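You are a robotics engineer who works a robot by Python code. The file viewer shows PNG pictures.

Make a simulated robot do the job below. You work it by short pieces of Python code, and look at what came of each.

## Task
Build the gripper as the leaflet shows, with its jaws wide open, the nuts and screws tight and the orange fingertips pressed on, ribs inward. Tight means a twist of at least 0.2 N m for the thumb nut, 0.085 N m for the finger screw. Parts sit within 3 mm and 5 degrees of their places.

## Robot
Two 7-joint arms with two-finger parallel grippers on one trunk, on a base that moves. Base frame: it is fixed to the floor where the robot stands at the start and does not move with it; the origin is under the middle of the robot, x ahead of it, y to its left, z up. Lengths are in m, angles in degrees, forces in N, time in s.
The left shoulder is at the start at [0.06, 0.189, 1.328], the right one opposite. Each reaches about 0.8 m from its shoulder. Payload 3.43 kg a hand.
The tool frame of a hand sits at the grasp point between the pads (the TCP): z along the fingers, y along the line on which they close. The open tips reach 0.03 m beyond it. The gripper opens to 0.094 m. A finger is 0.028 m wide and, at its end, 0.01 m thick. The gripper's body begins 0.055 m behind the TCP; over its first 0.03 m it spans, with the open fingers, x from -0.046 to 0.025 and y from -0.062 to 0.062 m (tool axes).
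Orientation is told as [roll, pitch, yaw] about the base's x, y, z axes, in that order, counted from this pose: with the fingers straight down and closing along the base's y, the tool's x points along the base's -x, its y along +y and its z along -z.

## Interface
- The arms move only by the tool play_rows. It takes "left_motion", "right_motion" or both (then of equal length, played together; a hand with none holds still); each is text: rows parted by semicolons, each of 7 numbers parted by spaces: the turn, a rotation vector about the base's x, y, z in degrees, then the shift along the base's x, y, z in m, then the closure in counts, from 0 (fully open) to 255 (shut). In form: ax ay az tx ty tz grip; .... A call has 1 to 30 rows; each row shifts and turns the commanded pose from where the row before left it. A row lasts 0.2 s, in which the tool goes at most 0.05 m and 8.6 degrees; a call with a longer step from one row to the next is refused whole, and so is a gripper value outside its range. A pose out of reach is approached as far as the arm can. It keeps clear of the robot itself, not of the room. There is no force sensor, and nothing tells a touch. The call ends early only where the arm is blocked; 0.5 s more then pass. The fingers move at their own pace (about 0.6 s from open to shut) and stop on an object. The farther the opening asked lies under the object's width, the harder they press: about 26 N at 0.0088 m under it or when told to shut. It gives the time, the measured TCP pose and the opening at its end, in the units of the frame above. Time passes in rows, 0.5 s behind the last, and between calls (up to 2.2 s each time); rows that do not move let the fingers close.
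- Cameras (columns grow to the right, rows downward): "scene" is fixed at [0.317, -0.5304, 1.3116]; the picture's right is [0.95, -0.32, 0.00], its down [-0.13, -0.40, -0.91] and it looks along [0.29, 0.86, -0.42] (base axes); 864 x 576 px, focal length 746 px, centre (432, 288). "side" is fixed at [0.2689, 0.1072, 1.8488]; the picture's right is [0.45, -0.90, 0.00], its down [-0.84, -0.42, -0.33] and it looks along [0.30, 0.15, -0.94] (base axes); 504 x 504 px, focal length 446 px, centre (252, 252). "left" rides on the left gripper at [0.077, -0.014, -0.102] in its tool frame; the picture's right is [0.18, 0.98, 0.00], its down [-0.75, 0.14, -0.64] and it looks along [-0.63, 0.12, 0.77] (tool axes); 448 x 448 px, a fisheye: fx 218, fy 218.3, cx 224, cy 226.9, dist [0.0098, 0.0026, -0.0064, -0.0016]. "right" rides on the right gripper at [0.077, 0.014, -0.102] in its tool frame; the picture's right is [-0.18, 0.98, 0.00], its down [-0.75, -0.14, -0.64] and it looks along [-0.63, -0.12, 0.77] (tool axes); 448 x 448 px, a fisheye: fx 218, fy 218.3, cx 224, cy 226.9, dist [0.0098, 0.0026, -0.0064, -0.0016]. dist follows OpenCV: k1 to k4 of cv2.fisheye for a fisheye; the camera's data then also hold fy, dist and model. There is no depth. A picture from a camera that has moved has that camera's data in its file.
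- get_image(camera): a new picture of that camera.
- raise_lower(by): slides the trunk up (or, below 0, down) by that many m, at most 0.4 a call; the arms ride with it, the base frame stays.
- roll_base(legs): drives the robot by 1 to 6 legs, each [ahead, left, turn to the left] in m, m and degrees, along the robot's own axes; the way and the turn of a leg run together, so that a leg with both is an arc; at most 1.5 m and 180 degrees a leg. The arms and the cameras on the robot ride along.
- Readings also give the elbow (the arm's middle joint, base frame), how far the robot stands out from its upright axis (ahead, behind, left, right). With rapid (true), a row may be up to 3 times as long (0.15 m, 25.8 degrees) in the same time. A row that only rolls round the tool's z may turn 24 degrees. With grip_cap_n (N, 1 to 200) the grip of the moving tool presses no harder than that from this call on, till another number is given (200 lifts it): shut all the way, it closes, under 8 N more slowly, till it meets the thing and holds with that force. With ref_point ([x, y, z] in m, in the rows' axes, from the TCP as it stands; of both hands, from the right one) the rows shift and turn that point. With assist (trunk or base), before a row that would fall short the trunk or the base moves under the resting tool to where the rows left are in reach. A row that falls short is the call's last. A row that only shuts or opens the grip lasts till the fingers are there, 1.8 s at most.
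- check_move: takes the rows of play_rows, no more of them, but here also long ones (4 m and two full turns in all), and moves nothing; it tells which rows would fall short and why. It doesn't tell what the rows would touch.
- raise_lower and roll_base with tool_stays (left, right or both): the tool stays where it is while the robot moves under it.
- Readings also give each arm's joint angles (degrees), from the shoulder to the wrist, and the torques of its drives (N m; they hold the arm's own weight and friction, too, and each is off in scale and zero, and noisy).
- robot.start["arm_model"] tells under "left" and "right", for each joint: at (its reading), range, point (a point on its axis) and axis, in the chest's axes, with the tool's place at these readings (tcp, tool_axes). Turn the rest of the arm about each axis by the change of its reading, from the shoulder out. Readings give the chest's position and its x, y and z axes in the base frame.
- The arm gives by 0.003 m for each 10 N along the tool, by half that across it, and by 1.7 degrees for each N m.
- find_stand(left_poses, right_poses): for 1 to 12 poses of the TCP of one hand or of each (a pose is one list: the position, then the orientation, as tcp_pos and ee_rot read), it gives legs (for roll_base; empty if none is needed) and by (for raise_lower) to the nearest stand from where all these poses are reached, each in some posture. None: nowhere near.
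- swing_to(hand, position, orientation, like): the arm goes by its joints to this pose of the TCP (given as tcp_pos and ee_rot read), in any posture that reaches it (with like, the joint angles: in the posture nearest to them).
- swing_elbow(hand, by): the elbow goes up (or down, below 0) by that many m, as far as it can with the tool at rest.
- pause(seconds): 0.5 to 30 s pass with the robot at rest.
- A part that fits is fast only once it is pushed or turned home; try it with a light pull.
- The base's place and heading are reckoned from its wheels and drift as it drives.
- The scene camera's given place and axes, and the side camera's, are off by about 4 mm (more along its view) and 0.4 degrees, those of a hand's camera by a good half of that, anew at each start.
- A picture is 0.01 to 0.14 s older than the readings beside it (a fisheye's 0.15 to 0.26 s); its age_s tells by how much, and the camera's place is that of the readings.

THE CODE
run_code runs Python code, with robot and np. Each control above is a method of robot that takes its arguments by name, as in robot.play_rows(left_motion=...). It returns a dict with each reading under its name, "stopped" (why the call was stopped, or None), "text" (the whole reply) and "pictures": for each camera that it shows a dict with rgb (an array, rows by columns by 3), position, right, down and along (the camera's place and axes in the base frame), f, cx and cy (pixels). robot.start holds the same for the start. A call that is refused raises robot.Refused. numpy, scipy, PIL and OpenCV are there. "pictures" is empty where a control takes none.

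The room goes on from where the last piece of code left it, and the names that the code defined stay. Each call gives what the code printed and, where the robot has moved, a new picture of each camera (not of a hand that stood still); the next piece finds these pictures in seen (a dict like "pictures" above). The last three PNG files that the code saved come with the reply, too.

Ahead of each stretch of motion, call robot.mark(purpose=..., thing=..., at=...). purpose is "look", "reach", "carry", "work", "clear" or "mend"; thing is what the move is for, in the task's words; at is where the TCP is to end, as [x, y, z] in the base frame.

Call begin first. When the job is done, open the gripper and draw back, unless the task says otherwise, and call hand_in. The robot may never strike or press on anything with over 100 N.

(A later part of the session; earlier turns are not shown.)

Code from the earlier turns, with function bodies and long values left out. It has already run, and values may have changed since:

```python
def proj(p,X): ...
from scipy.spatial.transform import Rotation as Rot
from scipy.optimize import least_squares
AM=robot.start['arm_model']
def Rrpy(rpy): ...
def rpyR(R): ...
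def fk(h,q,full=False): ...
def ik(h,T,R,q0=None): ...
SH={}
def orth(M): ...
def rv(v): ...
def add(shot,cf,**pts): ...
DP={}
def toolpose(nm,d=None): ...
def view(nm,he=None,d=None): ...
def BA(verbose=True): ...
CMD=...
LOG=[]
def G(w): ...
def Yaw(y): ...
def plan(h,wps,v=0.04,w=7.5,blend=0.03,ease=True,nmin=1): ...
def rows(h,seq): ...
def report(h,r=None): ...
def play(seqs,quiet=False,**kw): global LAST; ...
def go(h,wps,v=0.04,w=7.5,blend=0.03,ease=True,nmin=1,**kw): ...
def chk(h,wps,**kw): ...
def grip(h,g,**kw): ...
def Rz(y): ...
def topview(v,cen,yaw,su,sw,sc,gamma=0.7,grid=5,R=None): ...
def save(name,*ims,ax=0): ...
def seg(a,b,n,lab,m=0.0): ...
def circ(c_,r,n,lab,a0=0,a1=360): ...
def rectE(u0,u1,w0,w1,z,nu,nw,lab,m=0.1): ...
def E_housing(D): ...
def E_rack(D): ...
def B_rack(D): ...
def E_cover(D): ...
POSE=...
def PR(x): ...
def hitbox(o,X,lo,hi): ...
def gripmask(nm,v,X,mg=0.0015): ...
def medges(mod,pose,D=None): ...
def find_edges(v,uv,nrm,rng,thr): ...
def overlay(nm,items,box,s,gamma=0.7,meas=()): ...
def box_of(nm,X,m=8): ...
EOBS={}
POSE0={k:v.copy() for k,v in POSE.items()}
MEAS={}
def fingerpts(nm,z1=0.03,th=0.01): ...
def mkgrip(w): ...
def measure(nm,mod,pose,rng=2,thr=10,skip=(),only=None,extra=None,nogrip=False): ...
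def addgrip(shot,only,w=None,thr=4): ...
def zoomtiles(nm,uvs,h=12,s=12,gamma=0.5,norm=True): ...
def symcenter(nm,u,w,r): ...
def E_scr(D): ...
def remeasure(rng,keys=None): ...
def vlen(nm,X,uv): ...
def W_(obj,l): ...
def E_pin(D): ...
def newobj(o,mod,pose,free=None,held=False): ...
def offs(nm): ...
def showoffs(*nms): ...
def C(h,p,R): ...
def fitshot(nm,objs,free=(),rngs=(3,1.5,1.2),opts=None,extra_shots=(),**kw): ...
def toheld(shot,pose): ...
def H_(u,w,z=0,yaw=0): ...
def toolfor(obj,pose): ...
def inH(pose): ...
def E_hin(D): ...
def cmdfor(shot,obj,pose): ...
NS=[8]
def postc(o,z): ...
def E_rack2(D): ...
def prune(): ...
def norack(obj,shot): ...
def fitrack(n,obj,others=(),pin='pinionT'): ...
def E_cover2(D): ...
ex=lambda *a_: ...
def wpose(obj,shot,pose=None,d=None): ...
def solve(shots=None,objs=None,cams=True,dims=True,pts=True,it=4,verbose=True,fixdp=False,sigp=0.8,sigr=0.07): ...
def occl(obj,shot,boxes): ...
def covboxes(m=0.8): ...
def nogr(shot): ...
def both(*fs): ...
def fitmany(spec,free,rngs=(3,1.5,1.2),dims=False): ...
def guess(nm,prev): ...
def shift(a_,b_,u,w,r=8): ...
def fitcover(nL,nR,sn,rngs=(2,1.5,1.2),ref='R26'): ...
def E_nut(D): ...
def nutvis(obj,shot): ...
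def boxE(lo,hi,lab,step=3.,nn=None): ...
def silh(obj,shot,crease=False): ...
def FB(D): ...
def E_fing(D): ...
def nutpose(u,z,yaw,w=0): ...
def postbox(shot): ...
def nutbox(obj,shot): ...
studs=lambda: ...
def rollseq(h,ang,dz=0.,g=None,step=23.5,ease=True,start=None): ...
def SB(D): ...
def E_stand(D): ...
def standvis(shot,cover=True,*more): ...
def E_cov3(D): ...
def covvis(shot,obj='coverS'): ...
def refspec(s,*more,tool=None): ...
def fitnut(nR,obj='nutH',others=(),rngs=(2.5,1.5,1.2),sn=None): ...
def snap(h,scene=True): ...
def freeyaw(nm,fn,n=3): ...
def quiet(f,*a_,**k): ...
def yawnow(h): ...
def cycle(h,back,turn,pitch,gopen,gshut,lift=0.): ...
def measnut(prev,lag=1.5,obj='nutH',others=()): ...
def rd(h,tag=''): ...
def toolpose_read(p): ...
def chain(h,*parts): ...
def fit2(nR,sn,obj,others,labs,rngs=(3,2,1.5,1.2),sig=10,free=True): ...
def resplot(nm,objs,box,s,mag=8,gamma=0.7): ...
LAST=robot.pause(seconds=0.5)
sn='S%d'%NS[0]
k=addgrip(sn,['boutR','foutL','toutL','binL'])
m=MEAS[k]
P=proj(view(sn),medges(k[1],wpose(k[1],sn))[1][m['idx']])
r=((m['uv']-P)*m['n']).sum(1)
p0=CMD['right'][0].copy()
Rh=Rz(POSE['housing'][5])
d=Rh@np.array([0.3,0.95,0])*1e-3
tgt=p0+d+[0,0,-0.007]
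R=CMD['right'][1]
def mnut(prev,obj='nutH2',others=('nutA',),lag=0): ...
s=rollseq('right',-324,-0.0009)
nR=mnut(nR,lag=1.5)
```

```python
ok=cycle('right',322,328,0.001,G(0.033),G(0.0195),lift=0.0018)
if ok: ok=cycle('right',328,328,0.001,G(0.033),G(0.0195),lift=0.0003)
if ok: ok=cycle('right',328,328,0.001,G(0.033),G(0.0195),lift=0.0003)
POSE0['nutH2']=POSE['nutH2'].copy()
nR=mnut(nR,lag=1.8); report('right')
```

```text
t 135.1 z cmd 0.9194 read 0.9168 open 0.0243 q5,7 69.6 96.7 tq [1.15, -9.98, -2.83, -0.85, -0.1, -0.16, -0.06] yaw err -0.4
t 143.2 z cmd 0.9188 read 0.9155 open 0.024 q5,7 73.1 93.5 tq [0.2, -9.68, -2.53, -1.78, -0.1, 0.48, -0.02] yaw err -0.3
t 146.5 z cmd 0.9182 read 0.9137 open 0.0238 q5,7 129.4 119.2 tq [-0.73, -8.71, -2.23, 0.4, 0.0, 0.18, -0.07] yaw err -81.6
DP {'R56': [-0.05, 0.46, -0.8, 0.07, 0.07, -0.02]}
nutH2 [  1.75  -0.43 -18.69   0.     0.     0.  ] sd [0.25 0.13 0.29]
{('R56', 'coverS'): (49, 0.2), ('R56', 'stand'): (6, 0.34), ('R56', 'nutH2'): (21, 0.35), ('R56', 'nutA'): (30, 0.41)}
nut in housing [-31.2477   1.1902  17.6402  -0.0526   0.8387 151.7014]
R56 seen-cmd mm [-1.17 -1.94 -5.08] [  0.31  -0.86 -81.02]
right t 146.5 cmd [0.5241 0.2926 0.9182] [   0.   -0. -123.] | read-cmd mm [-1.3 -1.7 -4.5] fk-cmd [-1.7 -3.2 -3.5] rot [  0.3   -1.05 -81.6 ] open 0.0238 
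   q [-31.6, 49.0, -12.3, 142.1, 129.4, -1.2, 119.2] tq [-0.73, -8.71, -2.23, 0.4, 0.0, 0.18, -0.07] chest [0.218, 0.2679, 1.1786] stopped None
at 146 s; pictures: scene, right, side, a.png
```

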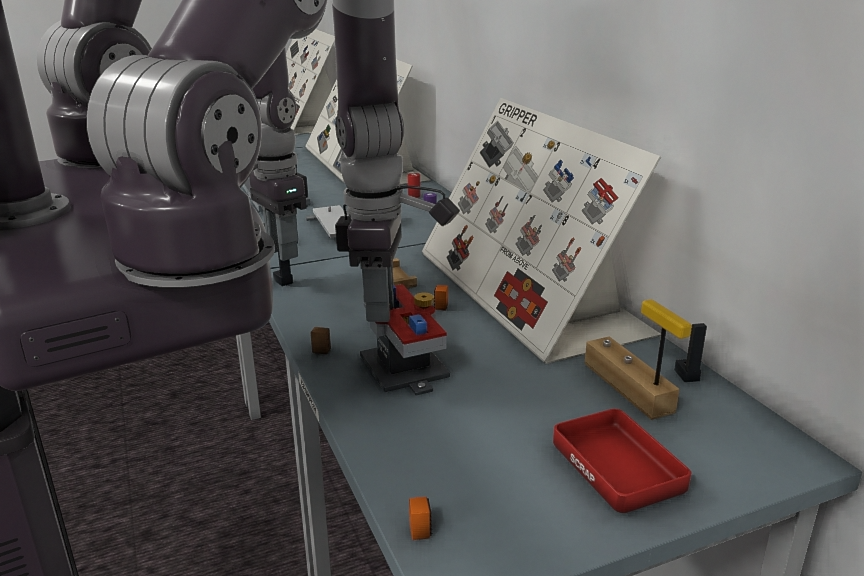

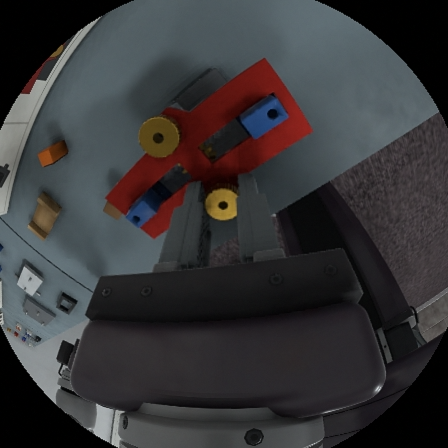

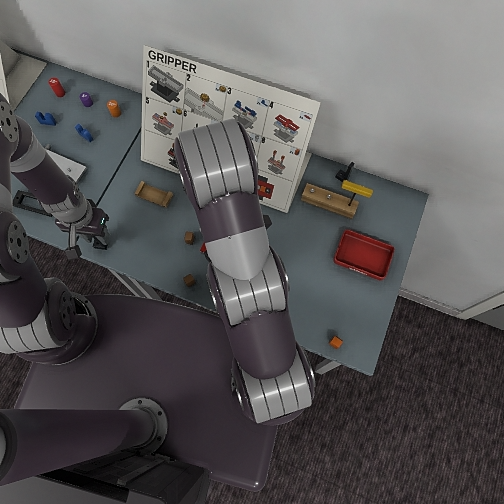

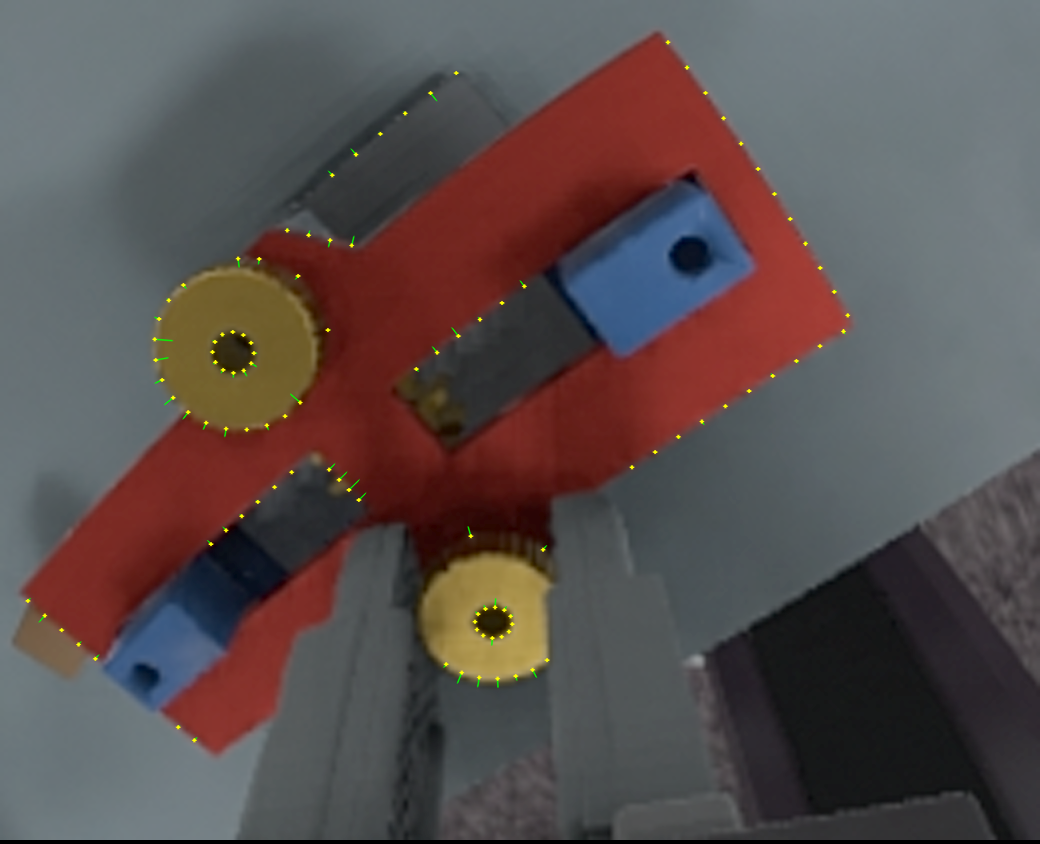

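```python
for c,r in LOG[-6:]:
    print(rpyR(c['right'][1]).round(1),c['right'][0],c['right'][2]); print(r['text'][:1500]); print('---')
```

```text
[   0.   -0. -155.] [0.5241 0.2926 0.9203] 165
time: 131.0
left_tcp_pos: [0.4463, 0.6073, 0.8819]
left_ee_rot: [-0.1, -0.1, 19.0]
left_opening: 0.0286
left_joint angles: [21.8, 21.2, 44.7, 113.3, 5.7, 0.6, -20.8]
left_joint torques: [-0.53, -8.69, -6.48, -0.7, -0.17, 0.03, -0.08]
left_elbow: [0.4159, 0.5831, 1.3585]
right_tcp_pos: [0.5232, 0.2915, 0.9151]
right_ee_rot: [0.1, 0.1, -155.2]
right_opening: 0.0335
right_joint angles: [-30.9, 46.2, -8.4, 139.7, -3.7, 2.4, -157.9]
right_joint torques: [1.07, -11.04, -3.72, -1.79, 0.04, -0.24, -0.01]
right_elbow: [0.4867, 0.2592, 1.3918]
right joints allow a turn about the tool's z of: [340.0, -10.0]
trunk travel left (down, up): [-0.752, 0.238]
robot x, y, heading: [0.2132, 0.265, 12.0]
stands out: [0.411, 0.264, 0.338, 0.278]
chest position: [0.2165, 0.268, 1.1765]
chest axes: [[0.9771, 0.2129, -0.0013], [-0.2129, 0.9771, -0.0008], [0.0011, 0.0011, 1.0]]
---
[   0.   -0. -123.] [0.5241 0.2926 0.9194] 202
time: 135.1
left_tcp_pos: [0.4461, 0.6075, 0.8817]
left_ee_rot: [-0.1, -0.1, 19.0]
left_opening: 0.0286
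left_joint angles: [21.8, 21.1, 46.8, 111.5, 5.9, 0.5, -21.0]
left_joint torques: [-0.49, -8.84, -6.26, -0.86, -0.14, 0.12, -0.13]
left_elbow: [0.413, 0.5866, 1.3579]
right_tcp_pos: [0.5235, 0.2905, 0.9168]
right_ee_rot: [0.0, 0.8, -123.4]
right_opening: 0.0243
right_joint angles: [-30.6, 48.9, -11.3, 141.7, 69.6, 0.2, 96.7]
right_joint torques: [1.15, -9.98, -2.83, -0.85, -0.1, -0.16, -0.06]
right_elbow: [0.4893, 0.26, 1.3919]
right joints allow a turn about the tool's z of: [10.0, -340.0]
trunk travel left (down, up): [-0.75, 0.24]
robot x, y, heading: [0.2132, 0.2651, 12.0]
stands out: [0.397, 0.264, 0.338, 0.277]
chest position: [0.2162, 0.2678, 1.1826]
chest axes: [[0.9771, 0.2129, -0.0012], [-0.2129, 0.9771, -0.0011], [0.001, 0.0013, 1.0]]
---
[   0.   -0. -155.] [0.5241 0.2926 0.9197] 165
time: 139.1
left_tcp_pos: [0.4463, 0.6074, 0.8818]
left_ee_rot: [-0.1, -0.1, 19.0]
left_opening: 0.0286
left_joint angles: [21.8, 21.2, 44.5, 113.5, 4.9, 0.7, -20.1]
left_joint torques: [-0.58, -8.63, -6.62, -0.71, -0.17, 0.04, -0.09]
left_elbow: [0.4128, 0.5865, 1.3609]
right_tcp_pos: [0.5243, 0.2918, 0.9159]
right_ee_rot: [0.3, 0.0, -155.0]
right_opening: 0.033
right_joint angles: [-31.2, 47.8, -11.5, 141.2, -7.7, 2.6, -153.8]
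right_joint torques: [1.09, -10.81, -3.9, -1.54, -0.13, -0.23, 0.0]
right_elbow: [0.491, 0.2623, 1.3902]
right joints allow a turn about the tool's z of: [340.0, -20.0]
trunk travel left (down, up): [-0.75, 0.24]
robot x, y, heading: [0.2132, 0.265, 12.0]
stands out: [0.41, 0.264, 0.338, 0.278]
chest position: [0.2161, 0.2681, 1.1771]
chest axes: [[0.9771, 0.2129, -0.0013], [-0.2129, 0.9771, -0.0009], [0.0011, 0.0012, 1.0]]
---
[   0.   -0. -123.] [0.5241 0.2926 0.9188] 202
time: 143.2
left_tcp_pos: [0.4463, 0.6071, 0.8822]
left_ee_rot: [0.0, -0.1, 19.0]
left_opening: 0.0286
left_joint angles: [21.8, 21.0, 45.5, 112.8, 5.2, 0.7, -20.3]
left_joint torques: [-0.4, -8.02, -6.54, -0.92, -0.18, -0.02, -0.09]
left_elbow: [0.4142, 0.5806, 1.3624]
right_tcp_pos: [0.5224, 0.2905, 0.9155]
right_ee_rot: [0.5, 1.1, -123.3]
right_opening: 0.024
right_joint angles: [-31.1, 48.0, -11.0, 141.9, 73.1, -0.3, 93.5]
right_joint torques: [0.2, -9.68, -2.53, -1.78, -0.1, 0.48, -0.02]
right_elbow: [0.4884, 0.2634, 1.3911]
right joints allow a turn about the tool's z of: [170.0, -160.0]
trunk travel left (down, up): [-0.751, 0.239]
robot x, y, heading: [0.2132, 0.265, 12.0]
stands out: [0.395, 0.264, 0.338, 0.278]
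chest position: [0.2169, 0.2672, 1.1775]
chest axes: [[0.9771, 0.2129, -0.0014], [-0.2129, 0.9771, -0.0005], [0.0013, 0.0008, 1.0]]
---
[   0.   -0. -155.] [0.5241 0.2926 0.9191] 165
time: 144.5
left_tcp_pos: [0.4463, 0.6073, 0.8819]
left_ee_rot: [-0.1, -0.1, 19.0]
left_opening: 0.0286
left_joint angles: [21.8, 21.0, 45.4, 112.7, 5.2, 0.7, -20.3]
left_joint torques: [-0.55, -8.27, -6.79, -0.42, -0.2, -0.01, -0.07]
left_elbow: [0.4142, 0.5806, 1.3624]
right_tcp_pos: [0.5221, 0.2911, 0.9132]
right_ee_rot: [0.6, 0.5, -89.4]
right_opening: 0.0327
right_joint angles: [-31.0, 48.9, -12.1, 142.4, 59.4, -0.1, 73.3]
right_joint torques: [0.47, -10.47, -3.97, -2.14, 0.06, -0.2, -0.05]
right_elbow: [0.4916, 0.2599, 1.3905]
right hand out of reach, approached as far as the arm can: row 3 (row 3: joint 5 at its end (1 is at the shoulder); short by 0.002 m and 4.0 degrees)
right joints allow a turn about the tool's z of: [200.0, -160.0]
trunk travel left (down, up): [-0.751, 0.239]
robot x, y, heading: [0.2132, 0.2651, 12.0]
stands out: [0.363, 0.264, 0.338, 0.278]
chest position: [0.2167, 0.2675, 1.1775]
chest axes: [[0.9771, 0.2129, -0.0013], [-0.2129, 0.9771, -0.0008], [0.0011, 0.001, 1.0]]
---
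[   0.   -0. -123.] [0.5241 0.2926 0.9182] 202
time: 146.5
left_tcp_pos: [0.4464, 0.6067, 0.8824]
left_ee_rot: [0.0, 0.0, 19.0]
left_opening: 0.0286
left_joint angles: [21.8, 20.9, 45.6, 112.8, 5.2, 0.6, -20.4]
left_joint torques: [-0.52, -8.79, -6.43, -0.49, -0.19, 0.03, -0.1]
left_elbow: [0.4081, 0.5836, 1.3599]
right_tcp_pos: [0.5228, 0.2909, 0.9137]
right_ee_rot: [0.0, 1.0, 155.4]
right_opening: 0.0238
right_joint angles: [-31.6, 49.0, -12.3, 142.1, 129.4, -1.2, 119.2]
right_joint torques: [-0.73, -8.71, -2.23, 0.4, 0.0, 0.18, -0.07]
right_elbow: [0.4899, 0.2632, 1.3909]
right hand out of reach, approached as far as the arm can: row 7 (row 7: joint 5 at its end (1 is at the shoulder); short by 0.002 m and 16.0 degrees)
right joints allow a turn about the tool's z of: [80.0, -270.0]
trunk travel left (down, up): [-0.751, 0.239]
robot x, y, heading: [0.2132, 0.265, 12.0]
stands out: [0.382, 0.264, 0.338, 0.278]
chest position: [0.218, 0.2679, 1.1786]
chest axes: [[0.9771, 0.2129, -0.0024], [-0.2129, 0.9771, -0.0005], [0.0022, 0.001, 1.0]]
---
at 146 s; pictures: none, as the robot has not moved
```

```python
newobj('nutB','nut',H_(-30,0,20.2),free=[0.15,0.15,3,0,0,0])
sn='S%d'%NS[0]
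EOBS.pop((nR,'nutH2'))
sp=refspec(nR,nutbox('nutB',nR),nutbox('nutA',nR)); sp[(nR,'nutB')]=dict(extra=nutvis('nutB',nR)); sp[(nR,'nutA')]=dict(extra=nutvis('nutA',nR))
fitmany(sp,['nutB'],(2,1.2)); print(inH(POSE['nutB']),'tips H z',(toolpose(nR)[0][2]-0.03)*1e3-POSE['housing'][2])
print(AM['right']['range'],AM['right']['axis'],AM['right']['point'])
Cx=orth(np.array(LAST['chest axes']).T); cp=np.array(LAST['chest position'])
def ikw(h,p,R,q0,dz=0):
    return ik(h,Cx.T@(np.array(p)-cp-[0,0,dz]),Cx.T@R,q0)
def fkw(h,q,full=False):
    o=fk(h,q,full); return (Cx@o[0]+cp,Cx@o[1])+((o[2]@Cx.T+cp,) if full else ())
for j6 in (-20,-10,0,10,15,20,30):
    for q0 in ([-30,10,60,90,0,j6,-140],[-30,40,0,130,0,j6,-140]):
        def f(x):
            q=np.r_[x[:5],j6,x[5]]; t,A=fkw('right',q); return np.r_[(t-[0.523,0.291,0.918])*1000,Rot.from_matrix(A@Yaw(185).T).as_rotvec()*300]
        s=least_squares(f,np.delete(np.array(q0,float),5)); q=np.r_[s.x[:5],j6,s.x[5]]
        print(q.round(1),round(np.linalg.norm(s.fun),2),fkw('right',q,True)[2][[2,3]].round(3).tolist())
```

```text
DP {'R56': [-0.07, 0.43, -0.81, 0.07, 0.07, -0.01]}
nutB [523.09 290.58 896.89   0.     0.     4.27] sd [0.13 0.12 0.3 ]
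{('R56', 'coverS'): (49, 0.21), ('R56', 'stand'): (6, 0.33), ('R56', 'nutA'): (30, 0.42), ('R56', 'nutB'): (22, 0.2)}
[-29.9592   0.0454  20.1341   0.       0.       0.    ] tips H z 6.34280993303571
[[-129.0, 129.0], [-18.0, 155.0], [-26.0, 95.0], [2.0, 147.0], [-164.0, 164.0], [-115.0, 55.0], [-172.0, 172.0]] [[0.0012, 0.001, -1.0], [-0.5561, 0.8311, 0.0002], [-0.5561, 0.8311, 0.0002], [-0.5561, 0.8311, 0.0002], [0.4279, 0.2864, -0.8573], [-0.5562, 0.831, 0.0001], [0.0014, 0.001, -1.0]] [[0.0585, -0.1901, -0.0997], [0.0584, -0.1902, 0.0003], [0.1024, -0.1608, 0.1499], [0.2066, -0.0911, 0.2533], [0.2684, -0.0497, 0.197], [0.3471, 0.0029, 0.0393], [0.3472, 0.003, -0.0307]]
[ -31.2   52.7  -12.3  151.8    0.2  -20.  -141.7] 51.97 [[0.407, 0.181, 1.275], [0.501, 0.27, 1.373]]
[ -31.2   52.7  -12.3  151.8    0.2  -20.  -141.7] 51.97 [[0.407, 0.181, 1.275], [0.501, 0.27, 1.373]]
[ -31.2   50.4  -12.3  147.4    0.4  -10.  -142. ] 29.46 [[0.404, 0.179, 1.28], [0.495, 0.265, 1.383]]
[ -31.2   50.4  -12.3  147.4    0.4  -10.  -142. ] 29.46 [[0.404, 0.179, 1.28], [0.495, 0.265, 1.383]]
[ -31.1   48.7  -12.3  142.7 -397.2    0.   255.6] 5.59 [[0.402, 0.176, 1.284], [0.491, 0.26, 1.391]]
[ -31.1   48.7  -12.3  142.7 -433.5    0.   291.9] 5.58 [[0.402, 0.176, 1.283], [0.491, 0.26, 1.391]]
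[ -31.2   18.9   39.2  111.9   -0.3   10.  -141.2] 0.0 [[0.353, 0.13, 1.329], [0.464, 0.235, 1.383]]
[ -31.2   18.9   39.2  111.9   -0.3   10.  -141.2] 0.0 [[0.353, 0.13, 1.329], [0.464, 0.235, 1.383]]
[ -31.2    8.9   54.6  101.4   -0.2   15.  -141.3] 0.0 [[0.334, 0.111, 1.336], [0.448, 0.22, 1.375]]
[ -31.2    8.9   54.6  101.4   -0.2   15.  -141.3] 0.0 [[0.334, 0.111, 1.336], [0.448, 0.22, 1.375]]
[ -31.2    0.1   67.7   92.1   -0.2   20.  -141.4] 0.0 [[0.316, 0.095, 1.338], [0.432, 0.205, 1.365]]
[ -31.2    0.1   67.7   92.1   -0.2   20.  -141.4] 0.0 [[0.316, 0.095, 1.338], [0.432, 0.205, 1.365]]
[ -31.2  -15.3   90.2   75.1   -0.1   30.  -141.4] 0.0 [[0.285, 0.066, 1.332], [0.403, 0.177, 1.34]]
[ -31.2  -15.3   90.2   75.1   -0.1   30.  -141.4] 0.0 [[0.285, 0.066, 1.332], [0.403, 0.177, 1.34]]
at 146 s; pictures: none, as the robot has not moved
```

```python
_play=play
def resync(h):
    r=LAST; CMD[h]=[np.array(r[h+'_tcp_pos'])+np.array([0.0007,0.0012,0.0]),Rrpy(r[h+'_ee_rot']),CMD[h][2]]
def play(seqs,quiet=False,check=True,**kw):
    global LAST
    n=max(len(s) for s in seqs.values())
    seqs={h:s+[s[-1]]*(n-len(s)) for h,s in seqs.items()}
    for i in range(0,n,30):
        a_={}; new={}
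        for h,s in seqs.items(): a_[h+'_motion'],new[h]=rows(h,s[i:i+30])
        if check:
            c=robot.check_move(**a_)['text']
            if 'short' in c and 'no row' not in c.lower() and 'none' not in c.lower()[:60]: print('CHECK',c); raise RuntimeError('would fall short')
        LAST=robot.play_rows(**a_,**kw)
        for h in new: CMD[h]=list(new[h])
        LOG.append(({h:tuple(CMD[h]) for h in CMD},{k:v for k,v in LAST.items() if k!='pictures'}))
        if LAST['stopped'] or 'out of reach' in LAST['text']:
            print('STOPPED',LAST['text']); raise RuntimeError('stopped or short')
    if not quiet:
        for h in seqs: report(h)
    return LAST
resync('right'); p,R,_=CMD['right']; print(p,rpyR(R))
s=[(p,R,G(0.036))]+[(p+[0,0,z],R,G(0.036)) for z in (0.012,0.032,0.04)]
print(robot.check_move(right_motion=rows('right',s)[0])['text'])
```

```text
[0.5235 0.2921 0.9137] [  0.    1.  155.4]
right hand would fall short: row 2, 3 (row 2: joint 5 at its end (1 is at the shoulder); short by 0.006 m and 0.0 degrees; another posture of the arm reaches the last pose; with assist the robot looks for a place from which the rows are in reach)
at 146 s; pictures: scene, side
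```

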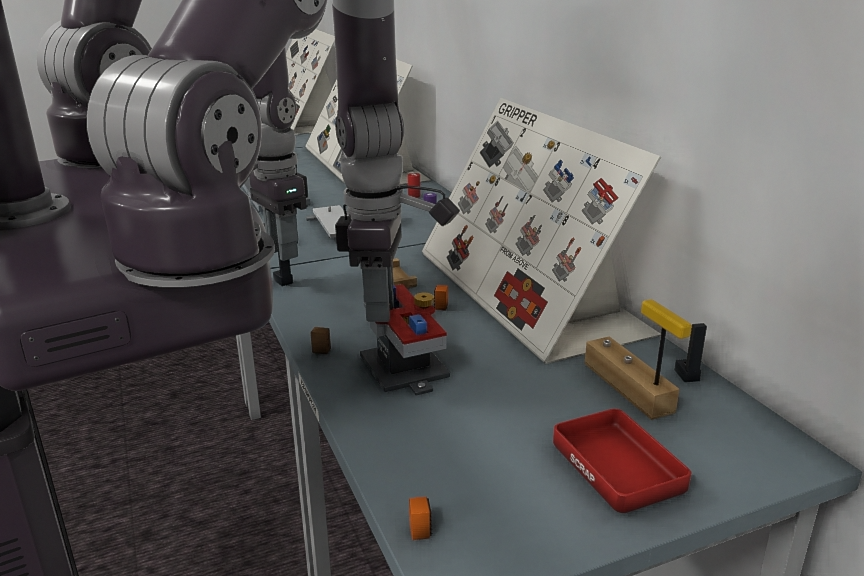

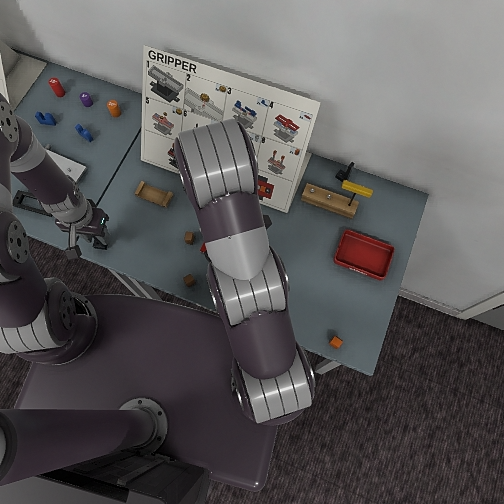

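```python
def play(seqs,quiet=False,check=True,**kw):
    global LAST
    n=max(len(s) for s in seqs.values())
    seqs={h:s+[s[-1]]*(n-len(s)) for h,s in seqs.items()}
    for i in range(0,n,30):
        a_={}; new={}
        for h,s in seqs.items(): a_[h+'_motion'],new[h]=rows(h,s[i:i+30])
        if check:
            c=robot.check_move(**a_)['text']
            if 'would fall short' in c: print('CHECK',c); raise RuntimeError('would fall short')
        LAST=robot.play_rows(**a_,**kw)
        for h in new: CMD[h]=list(new[h])
        LOG.append(({h:tuple(CMD[h]) for h in CMD},{k:v for k,v in LAST.items() if k!='pictures'}))
        if LAST['stopped'] or 'out of reach' in LAST['text']:
            print('STOPPED',LAST['text']); raise RuntimeError('stopped or short')
    if not quiet:
        for h in seqs: report(h)
    return LAST
def trunk(by,**kw):
    global LAST
    LAST=robot.raise_lower(by=by,**kw)
    for h in CMD:
        if kw.get('tool_stays') not in (h,'both'): CMD[h][0]=CMD[h][0]+[0,0,by]
    for h in CMD: report(h)
def chest():
    global Cx,cp
    Cx=orth(np.array(LAST['chest axes']).T); cp=np.array(LAST['chest position'])
robot.mark(purpose='mend',thing='thumb nut',at=(CMD['right'][0]+[0,0,0.035]).tolist())
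grip('right',G(0.036))
trunk(0.035); chest()
q0=np.array(LAST['right_joint angles'])
def ikj6(h,p,R,j6,q0):
    def f(x):
        q=np.r_[x[:5],j6,x[5]]; t,A=fkw(h,q); return np.r_[(t-p)*1000,Rot.from_matrix(A@R.T).as_rotvec()*300]
    s=least_squares(f,np.delete(np.array(q0,float),5)); return np.r_[s.x[:5],j6,s.x[5]],np.linalg.norm(s.fun)
qt,e=ikj6('right',[0.5238,0.292,0.9515],Yaw(204),20,[-31,0,68,92,0,20,-160]); print(qt.round(1),e)
for t in np.linspace(0,1,11):
    T,A=fkw('right',q0+(qt-q0)*t); print(((T+A[:,2]*0.03-[0.523,0.291,0.8768])*1e3).round(1),rpyR(A).round(1))
```

```text
right t 147.0 cmd [0.5235 0.2921 0.9137] [  0.    1.  155.4] | read-cmd mm [-2.4 -0.9 -1.1] fk-cmd [-4.6 -5.2 -0.4] rot [-0.14  0.17 -0.1 ] open 0.0358 
   q [-31.5, 49.2, -12.3, 142.2, 131.6, -1.2, 117.0] tq [0.98, -9.93, -3.06, -1.06, -0.03, 0.06, -0.13] chest [0.2152, 0.267, 1.1778] stopped None
right t 148.0 cmd [0.5235 0.2921 0.9487] [  0.    1.  155.4] | read-cmd mm [-2.7 -2.2 -1.3] fk-cmd [-4.8 -4.9 -1.4] rot [-0.24  0.44 -0.21] open 0.0358 
   q [-31.5, 49.6, -12.2, 141.9, 136.8, -1.2, 111.7] tq [0.88, -11.1, -4.14, -1.48, 0.01, -0.2, -0.07] chest [0.2155, 0.2674, 1.214] stopped None
left t 148.0 cmd [0.4457 0.6078 0.9175] [-0.    0.   18.59] | read-cmd mm [ 0.2  0.5 -0. ] fk-cmd [-1.5 -1.9  1.1] rot [-0.06 -0.13  0.41] open 0.0286 
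   q [21.8, 19.9, 47.3, 111.5, 4.2, 1.1, -19.4] tq [-0.48, -8.79, -6.85, -0.57, -0.2, 0.13, -0.1] chest [0.2155, 0.2674, 1.214] stopped None
[ -30.9    1.3   67.3   91.4   -0.    20.  -160.8] 1.0690853030356761e-11
[-4.1 -4.2 40.5] [  0.5   0.7 155.3]
[ 5.4 13.5 45.2] [  -2.1    2.4 -163.9]
[10.  29.4 49.8] [  -1.5    6.1 -122.9]
[10.3 42.  53.8] [  2.7   8.2 -81.6]
[ 7.2 50.3 56.8] [  8.1   6.4 -40.2]
[ 2.1 53.6 58.3] [11.   1.   0.5]
[-3.4 51.6 58.2] [ 9.6 -5.2 41.1]
[-7.7 44.5 56.4] [ 4.6 -8.6 82.2]
[-9.2 32.8 53.2] [ -0.8  -7.4 123.3]
[-6.6 17.9 49.1] [ -2.7  -3.3 163.9]
[ 0.8  1.  44.7] [   0.    0. -156.]
at 148 s; pictures: scene, right, left, side
```

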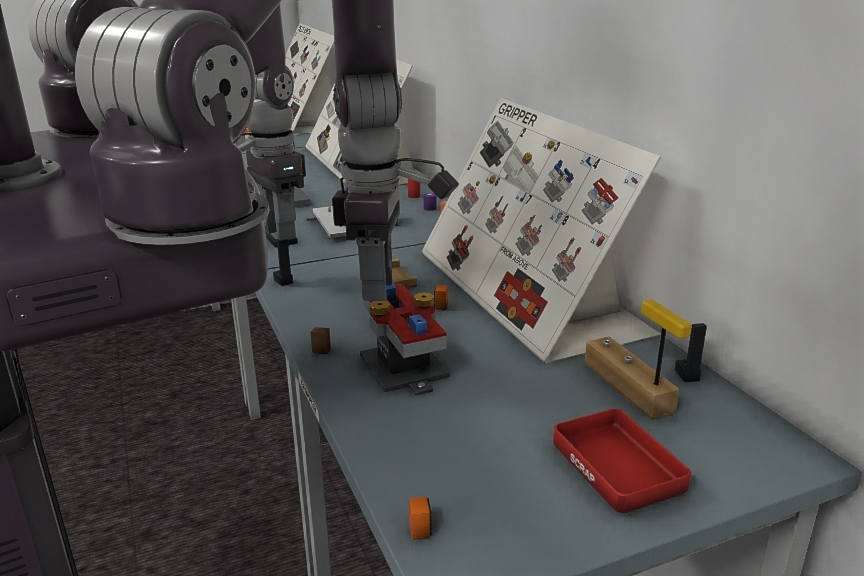

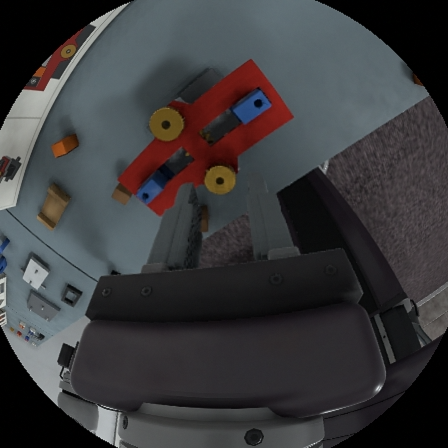

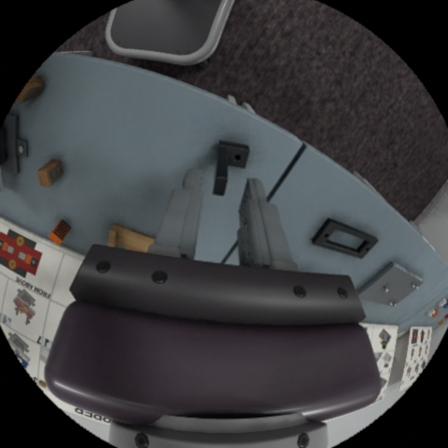

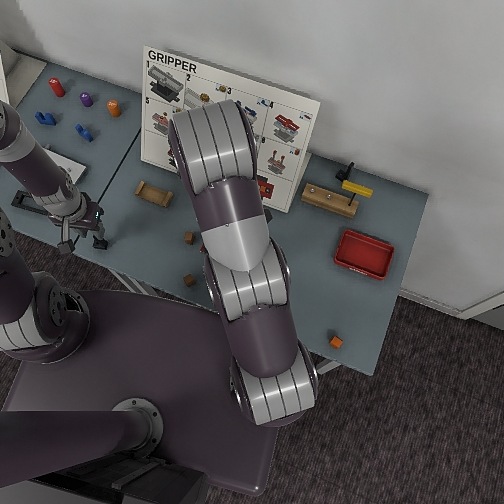

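```python
tp=[0.5238,0.292,0.9515]
robot.mark(purpose='mend',thing='thumb nut',at=tp)
LAST=robot.swing_to(hand='right',position=tp,orientation=[0,0,-156],like=qt.round(1).tolist())
CMD['right']=[np.array(tp),Yaw(204),CMD['right'][2]]; report('right'); report('left')
def mref(h,objs,free,lag=0,d0=(-0.2,0.3,-0.2),show=True):
    nR=snap(h); toolpose(nR); DP[nR]=np.r_[d0,0,0,0.]; SH[nR]['tp']=(SH[nR]['tp'][0],Rz(lag)@SH[nR]['tp'][1]); SH[nR]['sig']=1.5
    def f(rngs):
        sp=refspec(nR,*[nutbox(o,nR) for o in objs])
        for o in objs: sp[(nR,o)]=dict(extra=nutvis(o,nR))
        fitmany(sp,free,rngs)
    freeyaw(nR,lambda:quiet(f,(3,1.5)),3); f((1.5,1.2)); showoffs(nR)
    t,R=toolpose(nR); print('TCP in H',inH(np.r_[t*1e3,0,0,0])[:3].round(2),[(o,inH(POSE[o])[:3].round(2)) for o in free])
    if show: save('a.png',resplot(nR,['coverS','stand',*objs],(100,50,360,260),4,mag=4))
    return nR
nR=mref('right',['nutA','nutB'],['nutB'])
```

```text
right t 152.5 cmd [0.5238 0.292  0.9515] [   0.    0. -156.] | read-cmd mm [ 0.1 -0.2 -0.6] fk-cmd [-1.1 -1.7  1.3] rot [0.05 0.13 0.2 ] open 0.0358 
   q [-30.8, 3.1, 59.3, 98.4, 0.4, 19.2, -161.4] tq [0.91, -7.72, -6.52, -3.58, -0.09, -0.13, -0.02] chest [0.2158, 0.2672, 1.2] stopped None
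left t 152.5 cmd [0.4457 0.6078 0.9175] [-0.    0.   18.59] | read-cmd mm [ 0.3 -0.3  0.2] fk-cmd [-1.3 -2.2  1.9] rot [-0.06 -0.13  0.41] open 0.0286 
   q [21.8, 19.5, 42.8, 115.5, 2.0, 2.1, -17.2] tq [-0.6, -8.05, -6.42, -1.2, -0.18, -0.03, -0.09] chest [0.2158, 0.2672, 1.2] stopped None
DP {'R57': [-0.32, 0.72, -0.88, 0.06, 0.01, 0.0]}
nutB [523.04 290.64 897.05   0.     0.     4.27] sd [0.15 0.11 0.37]
{('R57', 'coverS'): (90, 0.21), ('R57', 'stand'): (34, 0.3), ('R57', 'nutA'): (29, 0.39), ('R57', 'nutB'): (27, 0.19)}
R57 seen-cmd mm [-0.99 -0.16 -0.73] [ 0.12  0.16 -0.1 ]
TCP in H [-30.14   1.33  74.01] [('nutB', array([-30.  ,   0.11,  20.29]))]
at 153 s; pictures: scene, right, side, a.png
```

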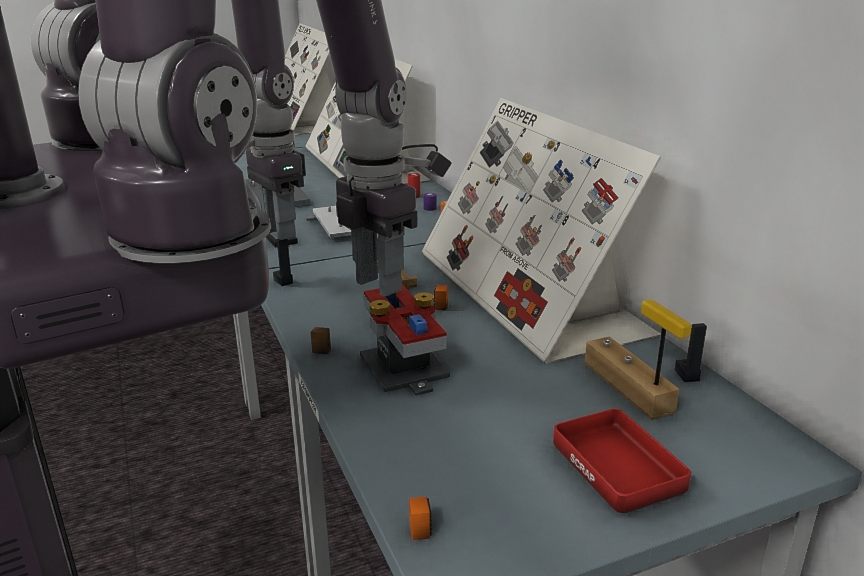

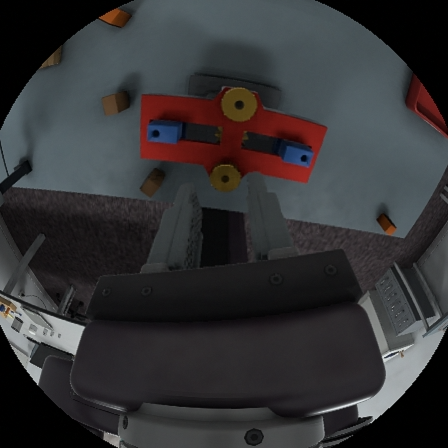

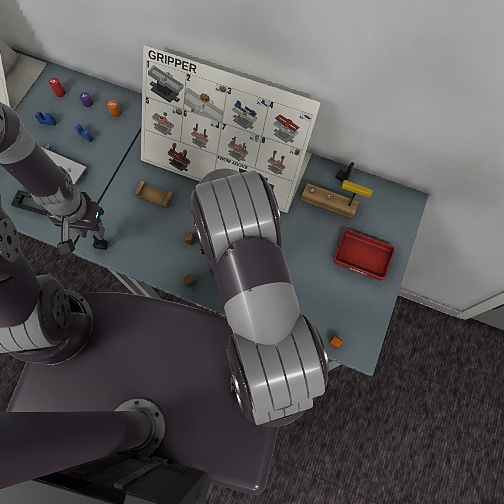

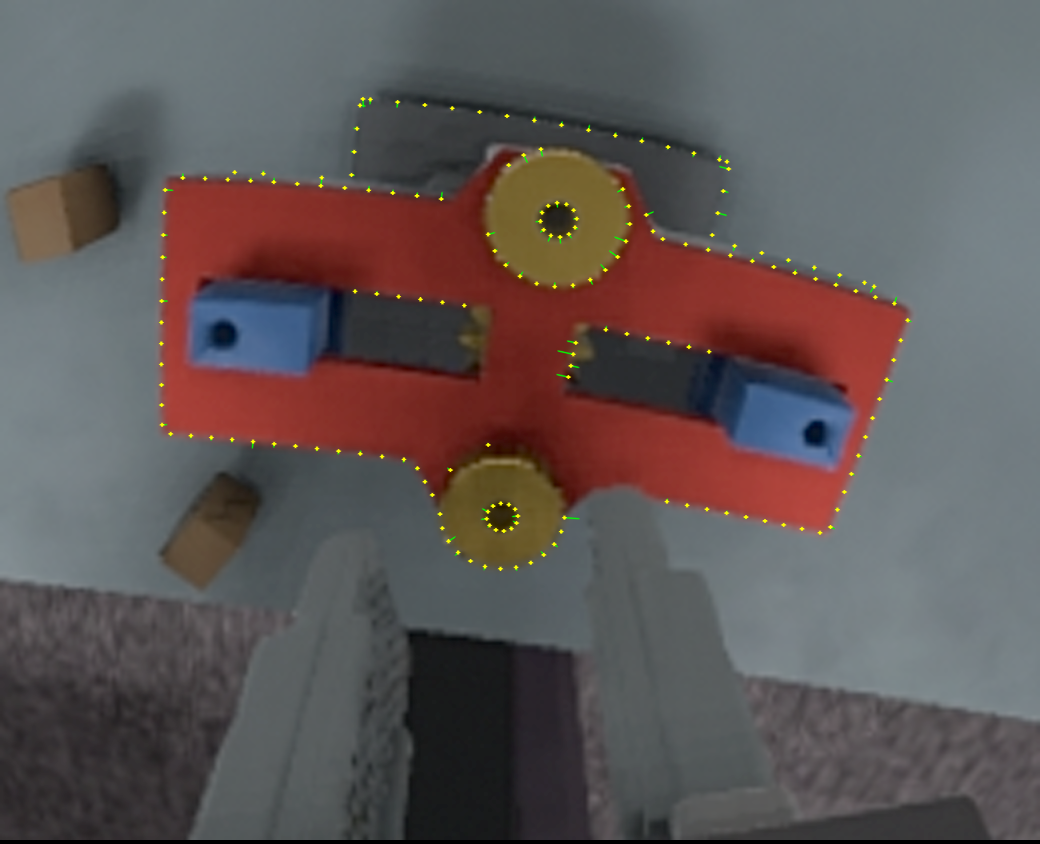

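```python
p=CMD['right'][0]+Rh@np.array([0.2,-0.9,-33.5])*1e-3
robot.mark(purpose='work',thing='thumb nut',at=p.tolist())
go('right',[(p,None,G(0.033))],v=0.015)
p,R,_=CMD['right']
play({'right':[(p,R,G(0.0195))]+rollseq('right',-320,-0.0009,G(0.0195))}); rd('right')
nR=mref('right',['nutA','nutB'],['nutB'],lag=1.8)
```

```text
right t 153.8 cmd [0.5241 0.2911 0.918 ] [   0.    0. -156.] | read-cmd mm [-0.9 -0.1  0.4] fk-cmd [-0.6 -2.2  1.4] rot [-0.04  0.09  0.1 ] open 0.0337 
   q [-30.6, 10.1, 61.2, 95.2, 0.3, 13.5, -161.4] tq [0.85, -9.29, -6.06, -2.73, -0.02, -0.21, -0.09] chest [0.2164, 0.2673, 1.2046] stopped None
right t 157.7 cmd [0.5241 0.2911 0.9171] [   0.    0. -116.] | read-cmd mm [-0.7 -0.  -0.9] fk-cmd [ 0.2 -0.4  1.2] rot [-0.09 -0.18  0.1 ] open 0.0243 
   q [-30.9, 11.6, 57.2, 98.3, -0.4, 12.8, 159.4] tq [1.69, -7.96, -5.97, -3.0, -0.14, -0.22, 0.08] chest [0.2171, 0.2679, 1.1982] stopped None
 t 157.7 open 0.0243 q5,7 -0.4 159.4 tq5,6,7 [-0.14, -0.22, 0.08] yaw err 0.1 dz -0.9
DP {'R58': [-0.89, 0.02, -0.23, -0.03, 0.04, -0.01]}
nutB [522.96 290.6  896.13   0.     0.     4.27] sd [0.12 0.13 0.31]
{('R58', 'coverS'): (71, 0.28), ('R58', 'stand'): (10, 0.25), ('R58', 'nutA'): (33, 0.3), ('R58', 'nutB'): (23, 0.26)}
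R58 seen-cmd mm [-0.89  0.04 -0.1 ] [-0.13 -0.07  0.61]
TCP in H [-29.83   0.62  40.24] [('nutB', array([-30.08,   0.08,  19.37]))]
at 158 s; pictures: scene, right, side, a.png
```

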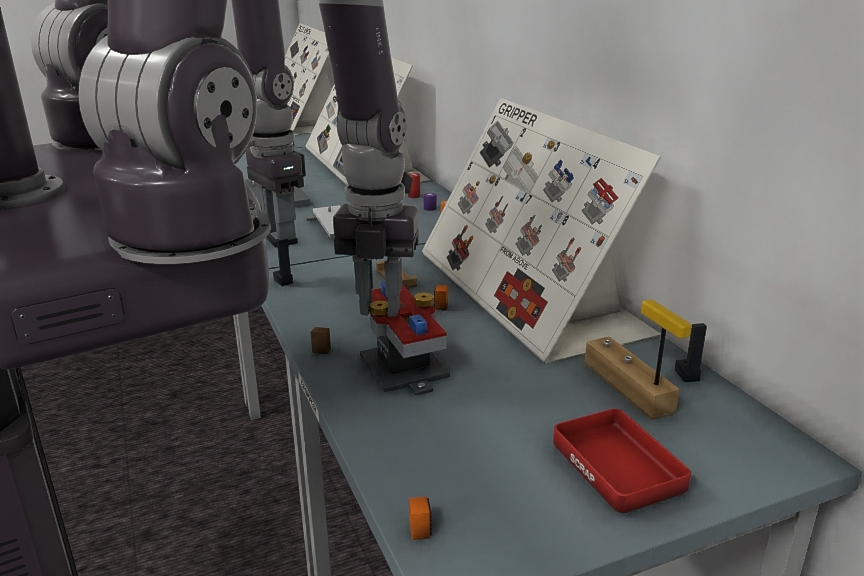

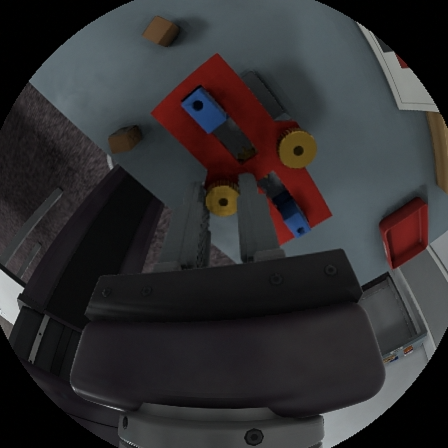

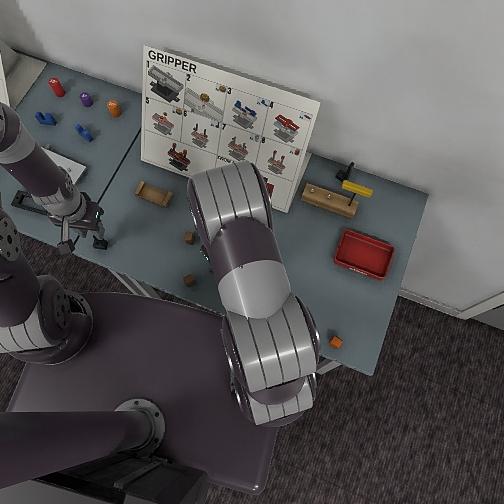

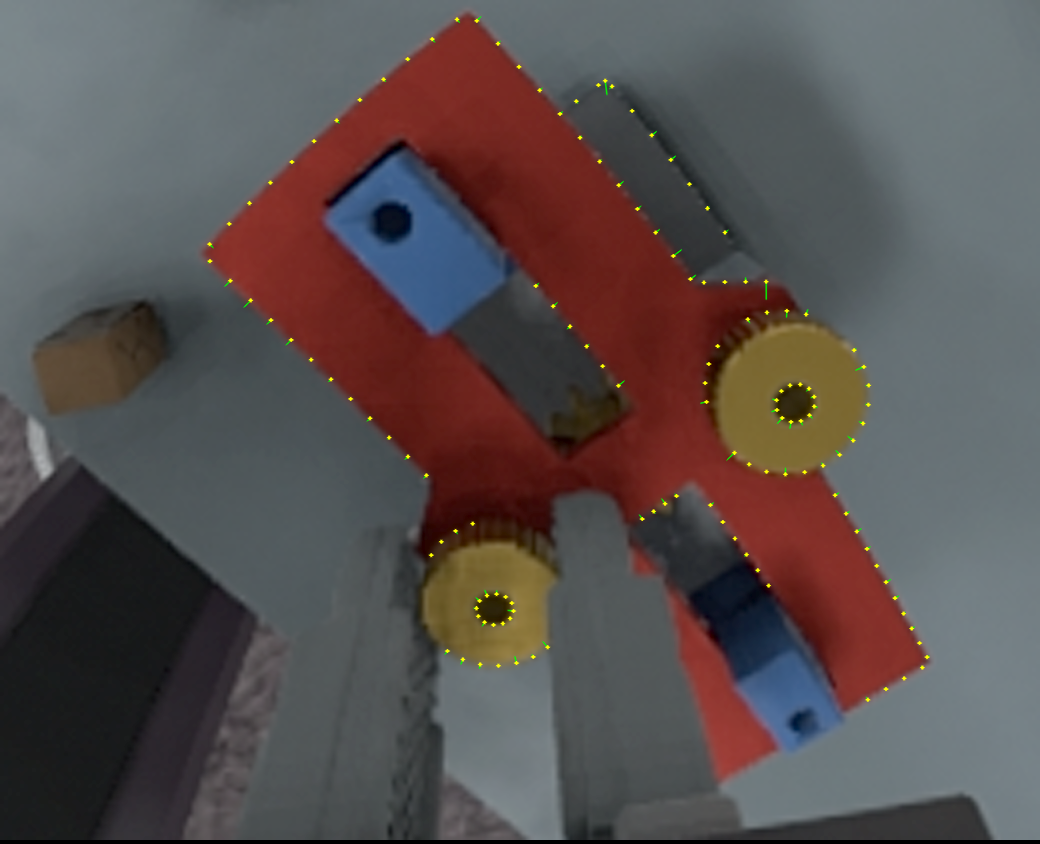

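```python
p,R,_=CMD['right']; st=(p,R,G(0.033))
play({'right':[st]+rollseq('right',130,0,G(0.033),start=st)},quiet=True); rd('right','unwound')
p,R,_=CMD['right']
play({'right':[(p,R,255)]+rollseq('right',-20,0,255)},quiet=True); tot=20; rd('right',tot)
while tot<125:
    tq=LAST['right_joint torques'][6]
    if tq>=0.25: break
    a=20 if tq<0.1 else 10
    play({'right':rollseq('right',-a,0,255)},quiet=True); tot+=a; rd('right',tot)
nR=mref('right',['nutA','nutB'],['nutB'],lag=1.0)
```

```text
unwound t 160.2 open 0.0333 q5,7 -0.1 29.2 tq5,6,7 [0.02, -0.19, -0.02] yaw err -0.1 dz -0.3
20 t 161.2 open 0.0235 q5,7 0.5 48.2 tq5,6,7 [0.13, -0.3, 0.11] yaw err 0.3 dz -0.3
30 t 161.8 open 0.0235 q5,7 -1.0 60.2 tq5,6,7 [0.09, -0.26, 0.05] yaw err -0.1 dz -0.3
50 t 162.5 open 0.0235 q5,7 -0.4 79.3 tq5,6,7 [0.23, -0.33, 0.13] yaw err 0.2 dz -0.3
60 t 163.1 open 0.0235 q5,7 -0.4 88.9 tq5,6,7 [0.13, -0.6, 0.21] yaw err 0.5 dz -0.3
70 t 163.6 open 0.0236 q5,7 0.6 98.2 tq5,6,7 [0.25, -0.68, 0.3] yaw err 0.3 dz -0.4
DP {'R59': [0.09, 0.35, -0.41, -0.11, 0.13, 0.25]}
nutB [523.02 290.54 895.48   0.     0.     4.27] sd [0.12 0.14 0.35]
{('R59', 'coverS'): (57, 0.46), ('R59', 'stand'): (11, 0.79), ('R59', 'nutA'): (15, 0.55), ('R59', 'nutB'): (23, 0.19)}
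R59 seen-cmd mm [-0.82 -0.38 -0.54] [-0.03  0.32  3.36]
TCP in H [-29.79   0.2   39.8 ] [('nutB', array([-30.03,   0.01,  18.72]))]
at 164 s; pictures: scene, right, side, a.png
```

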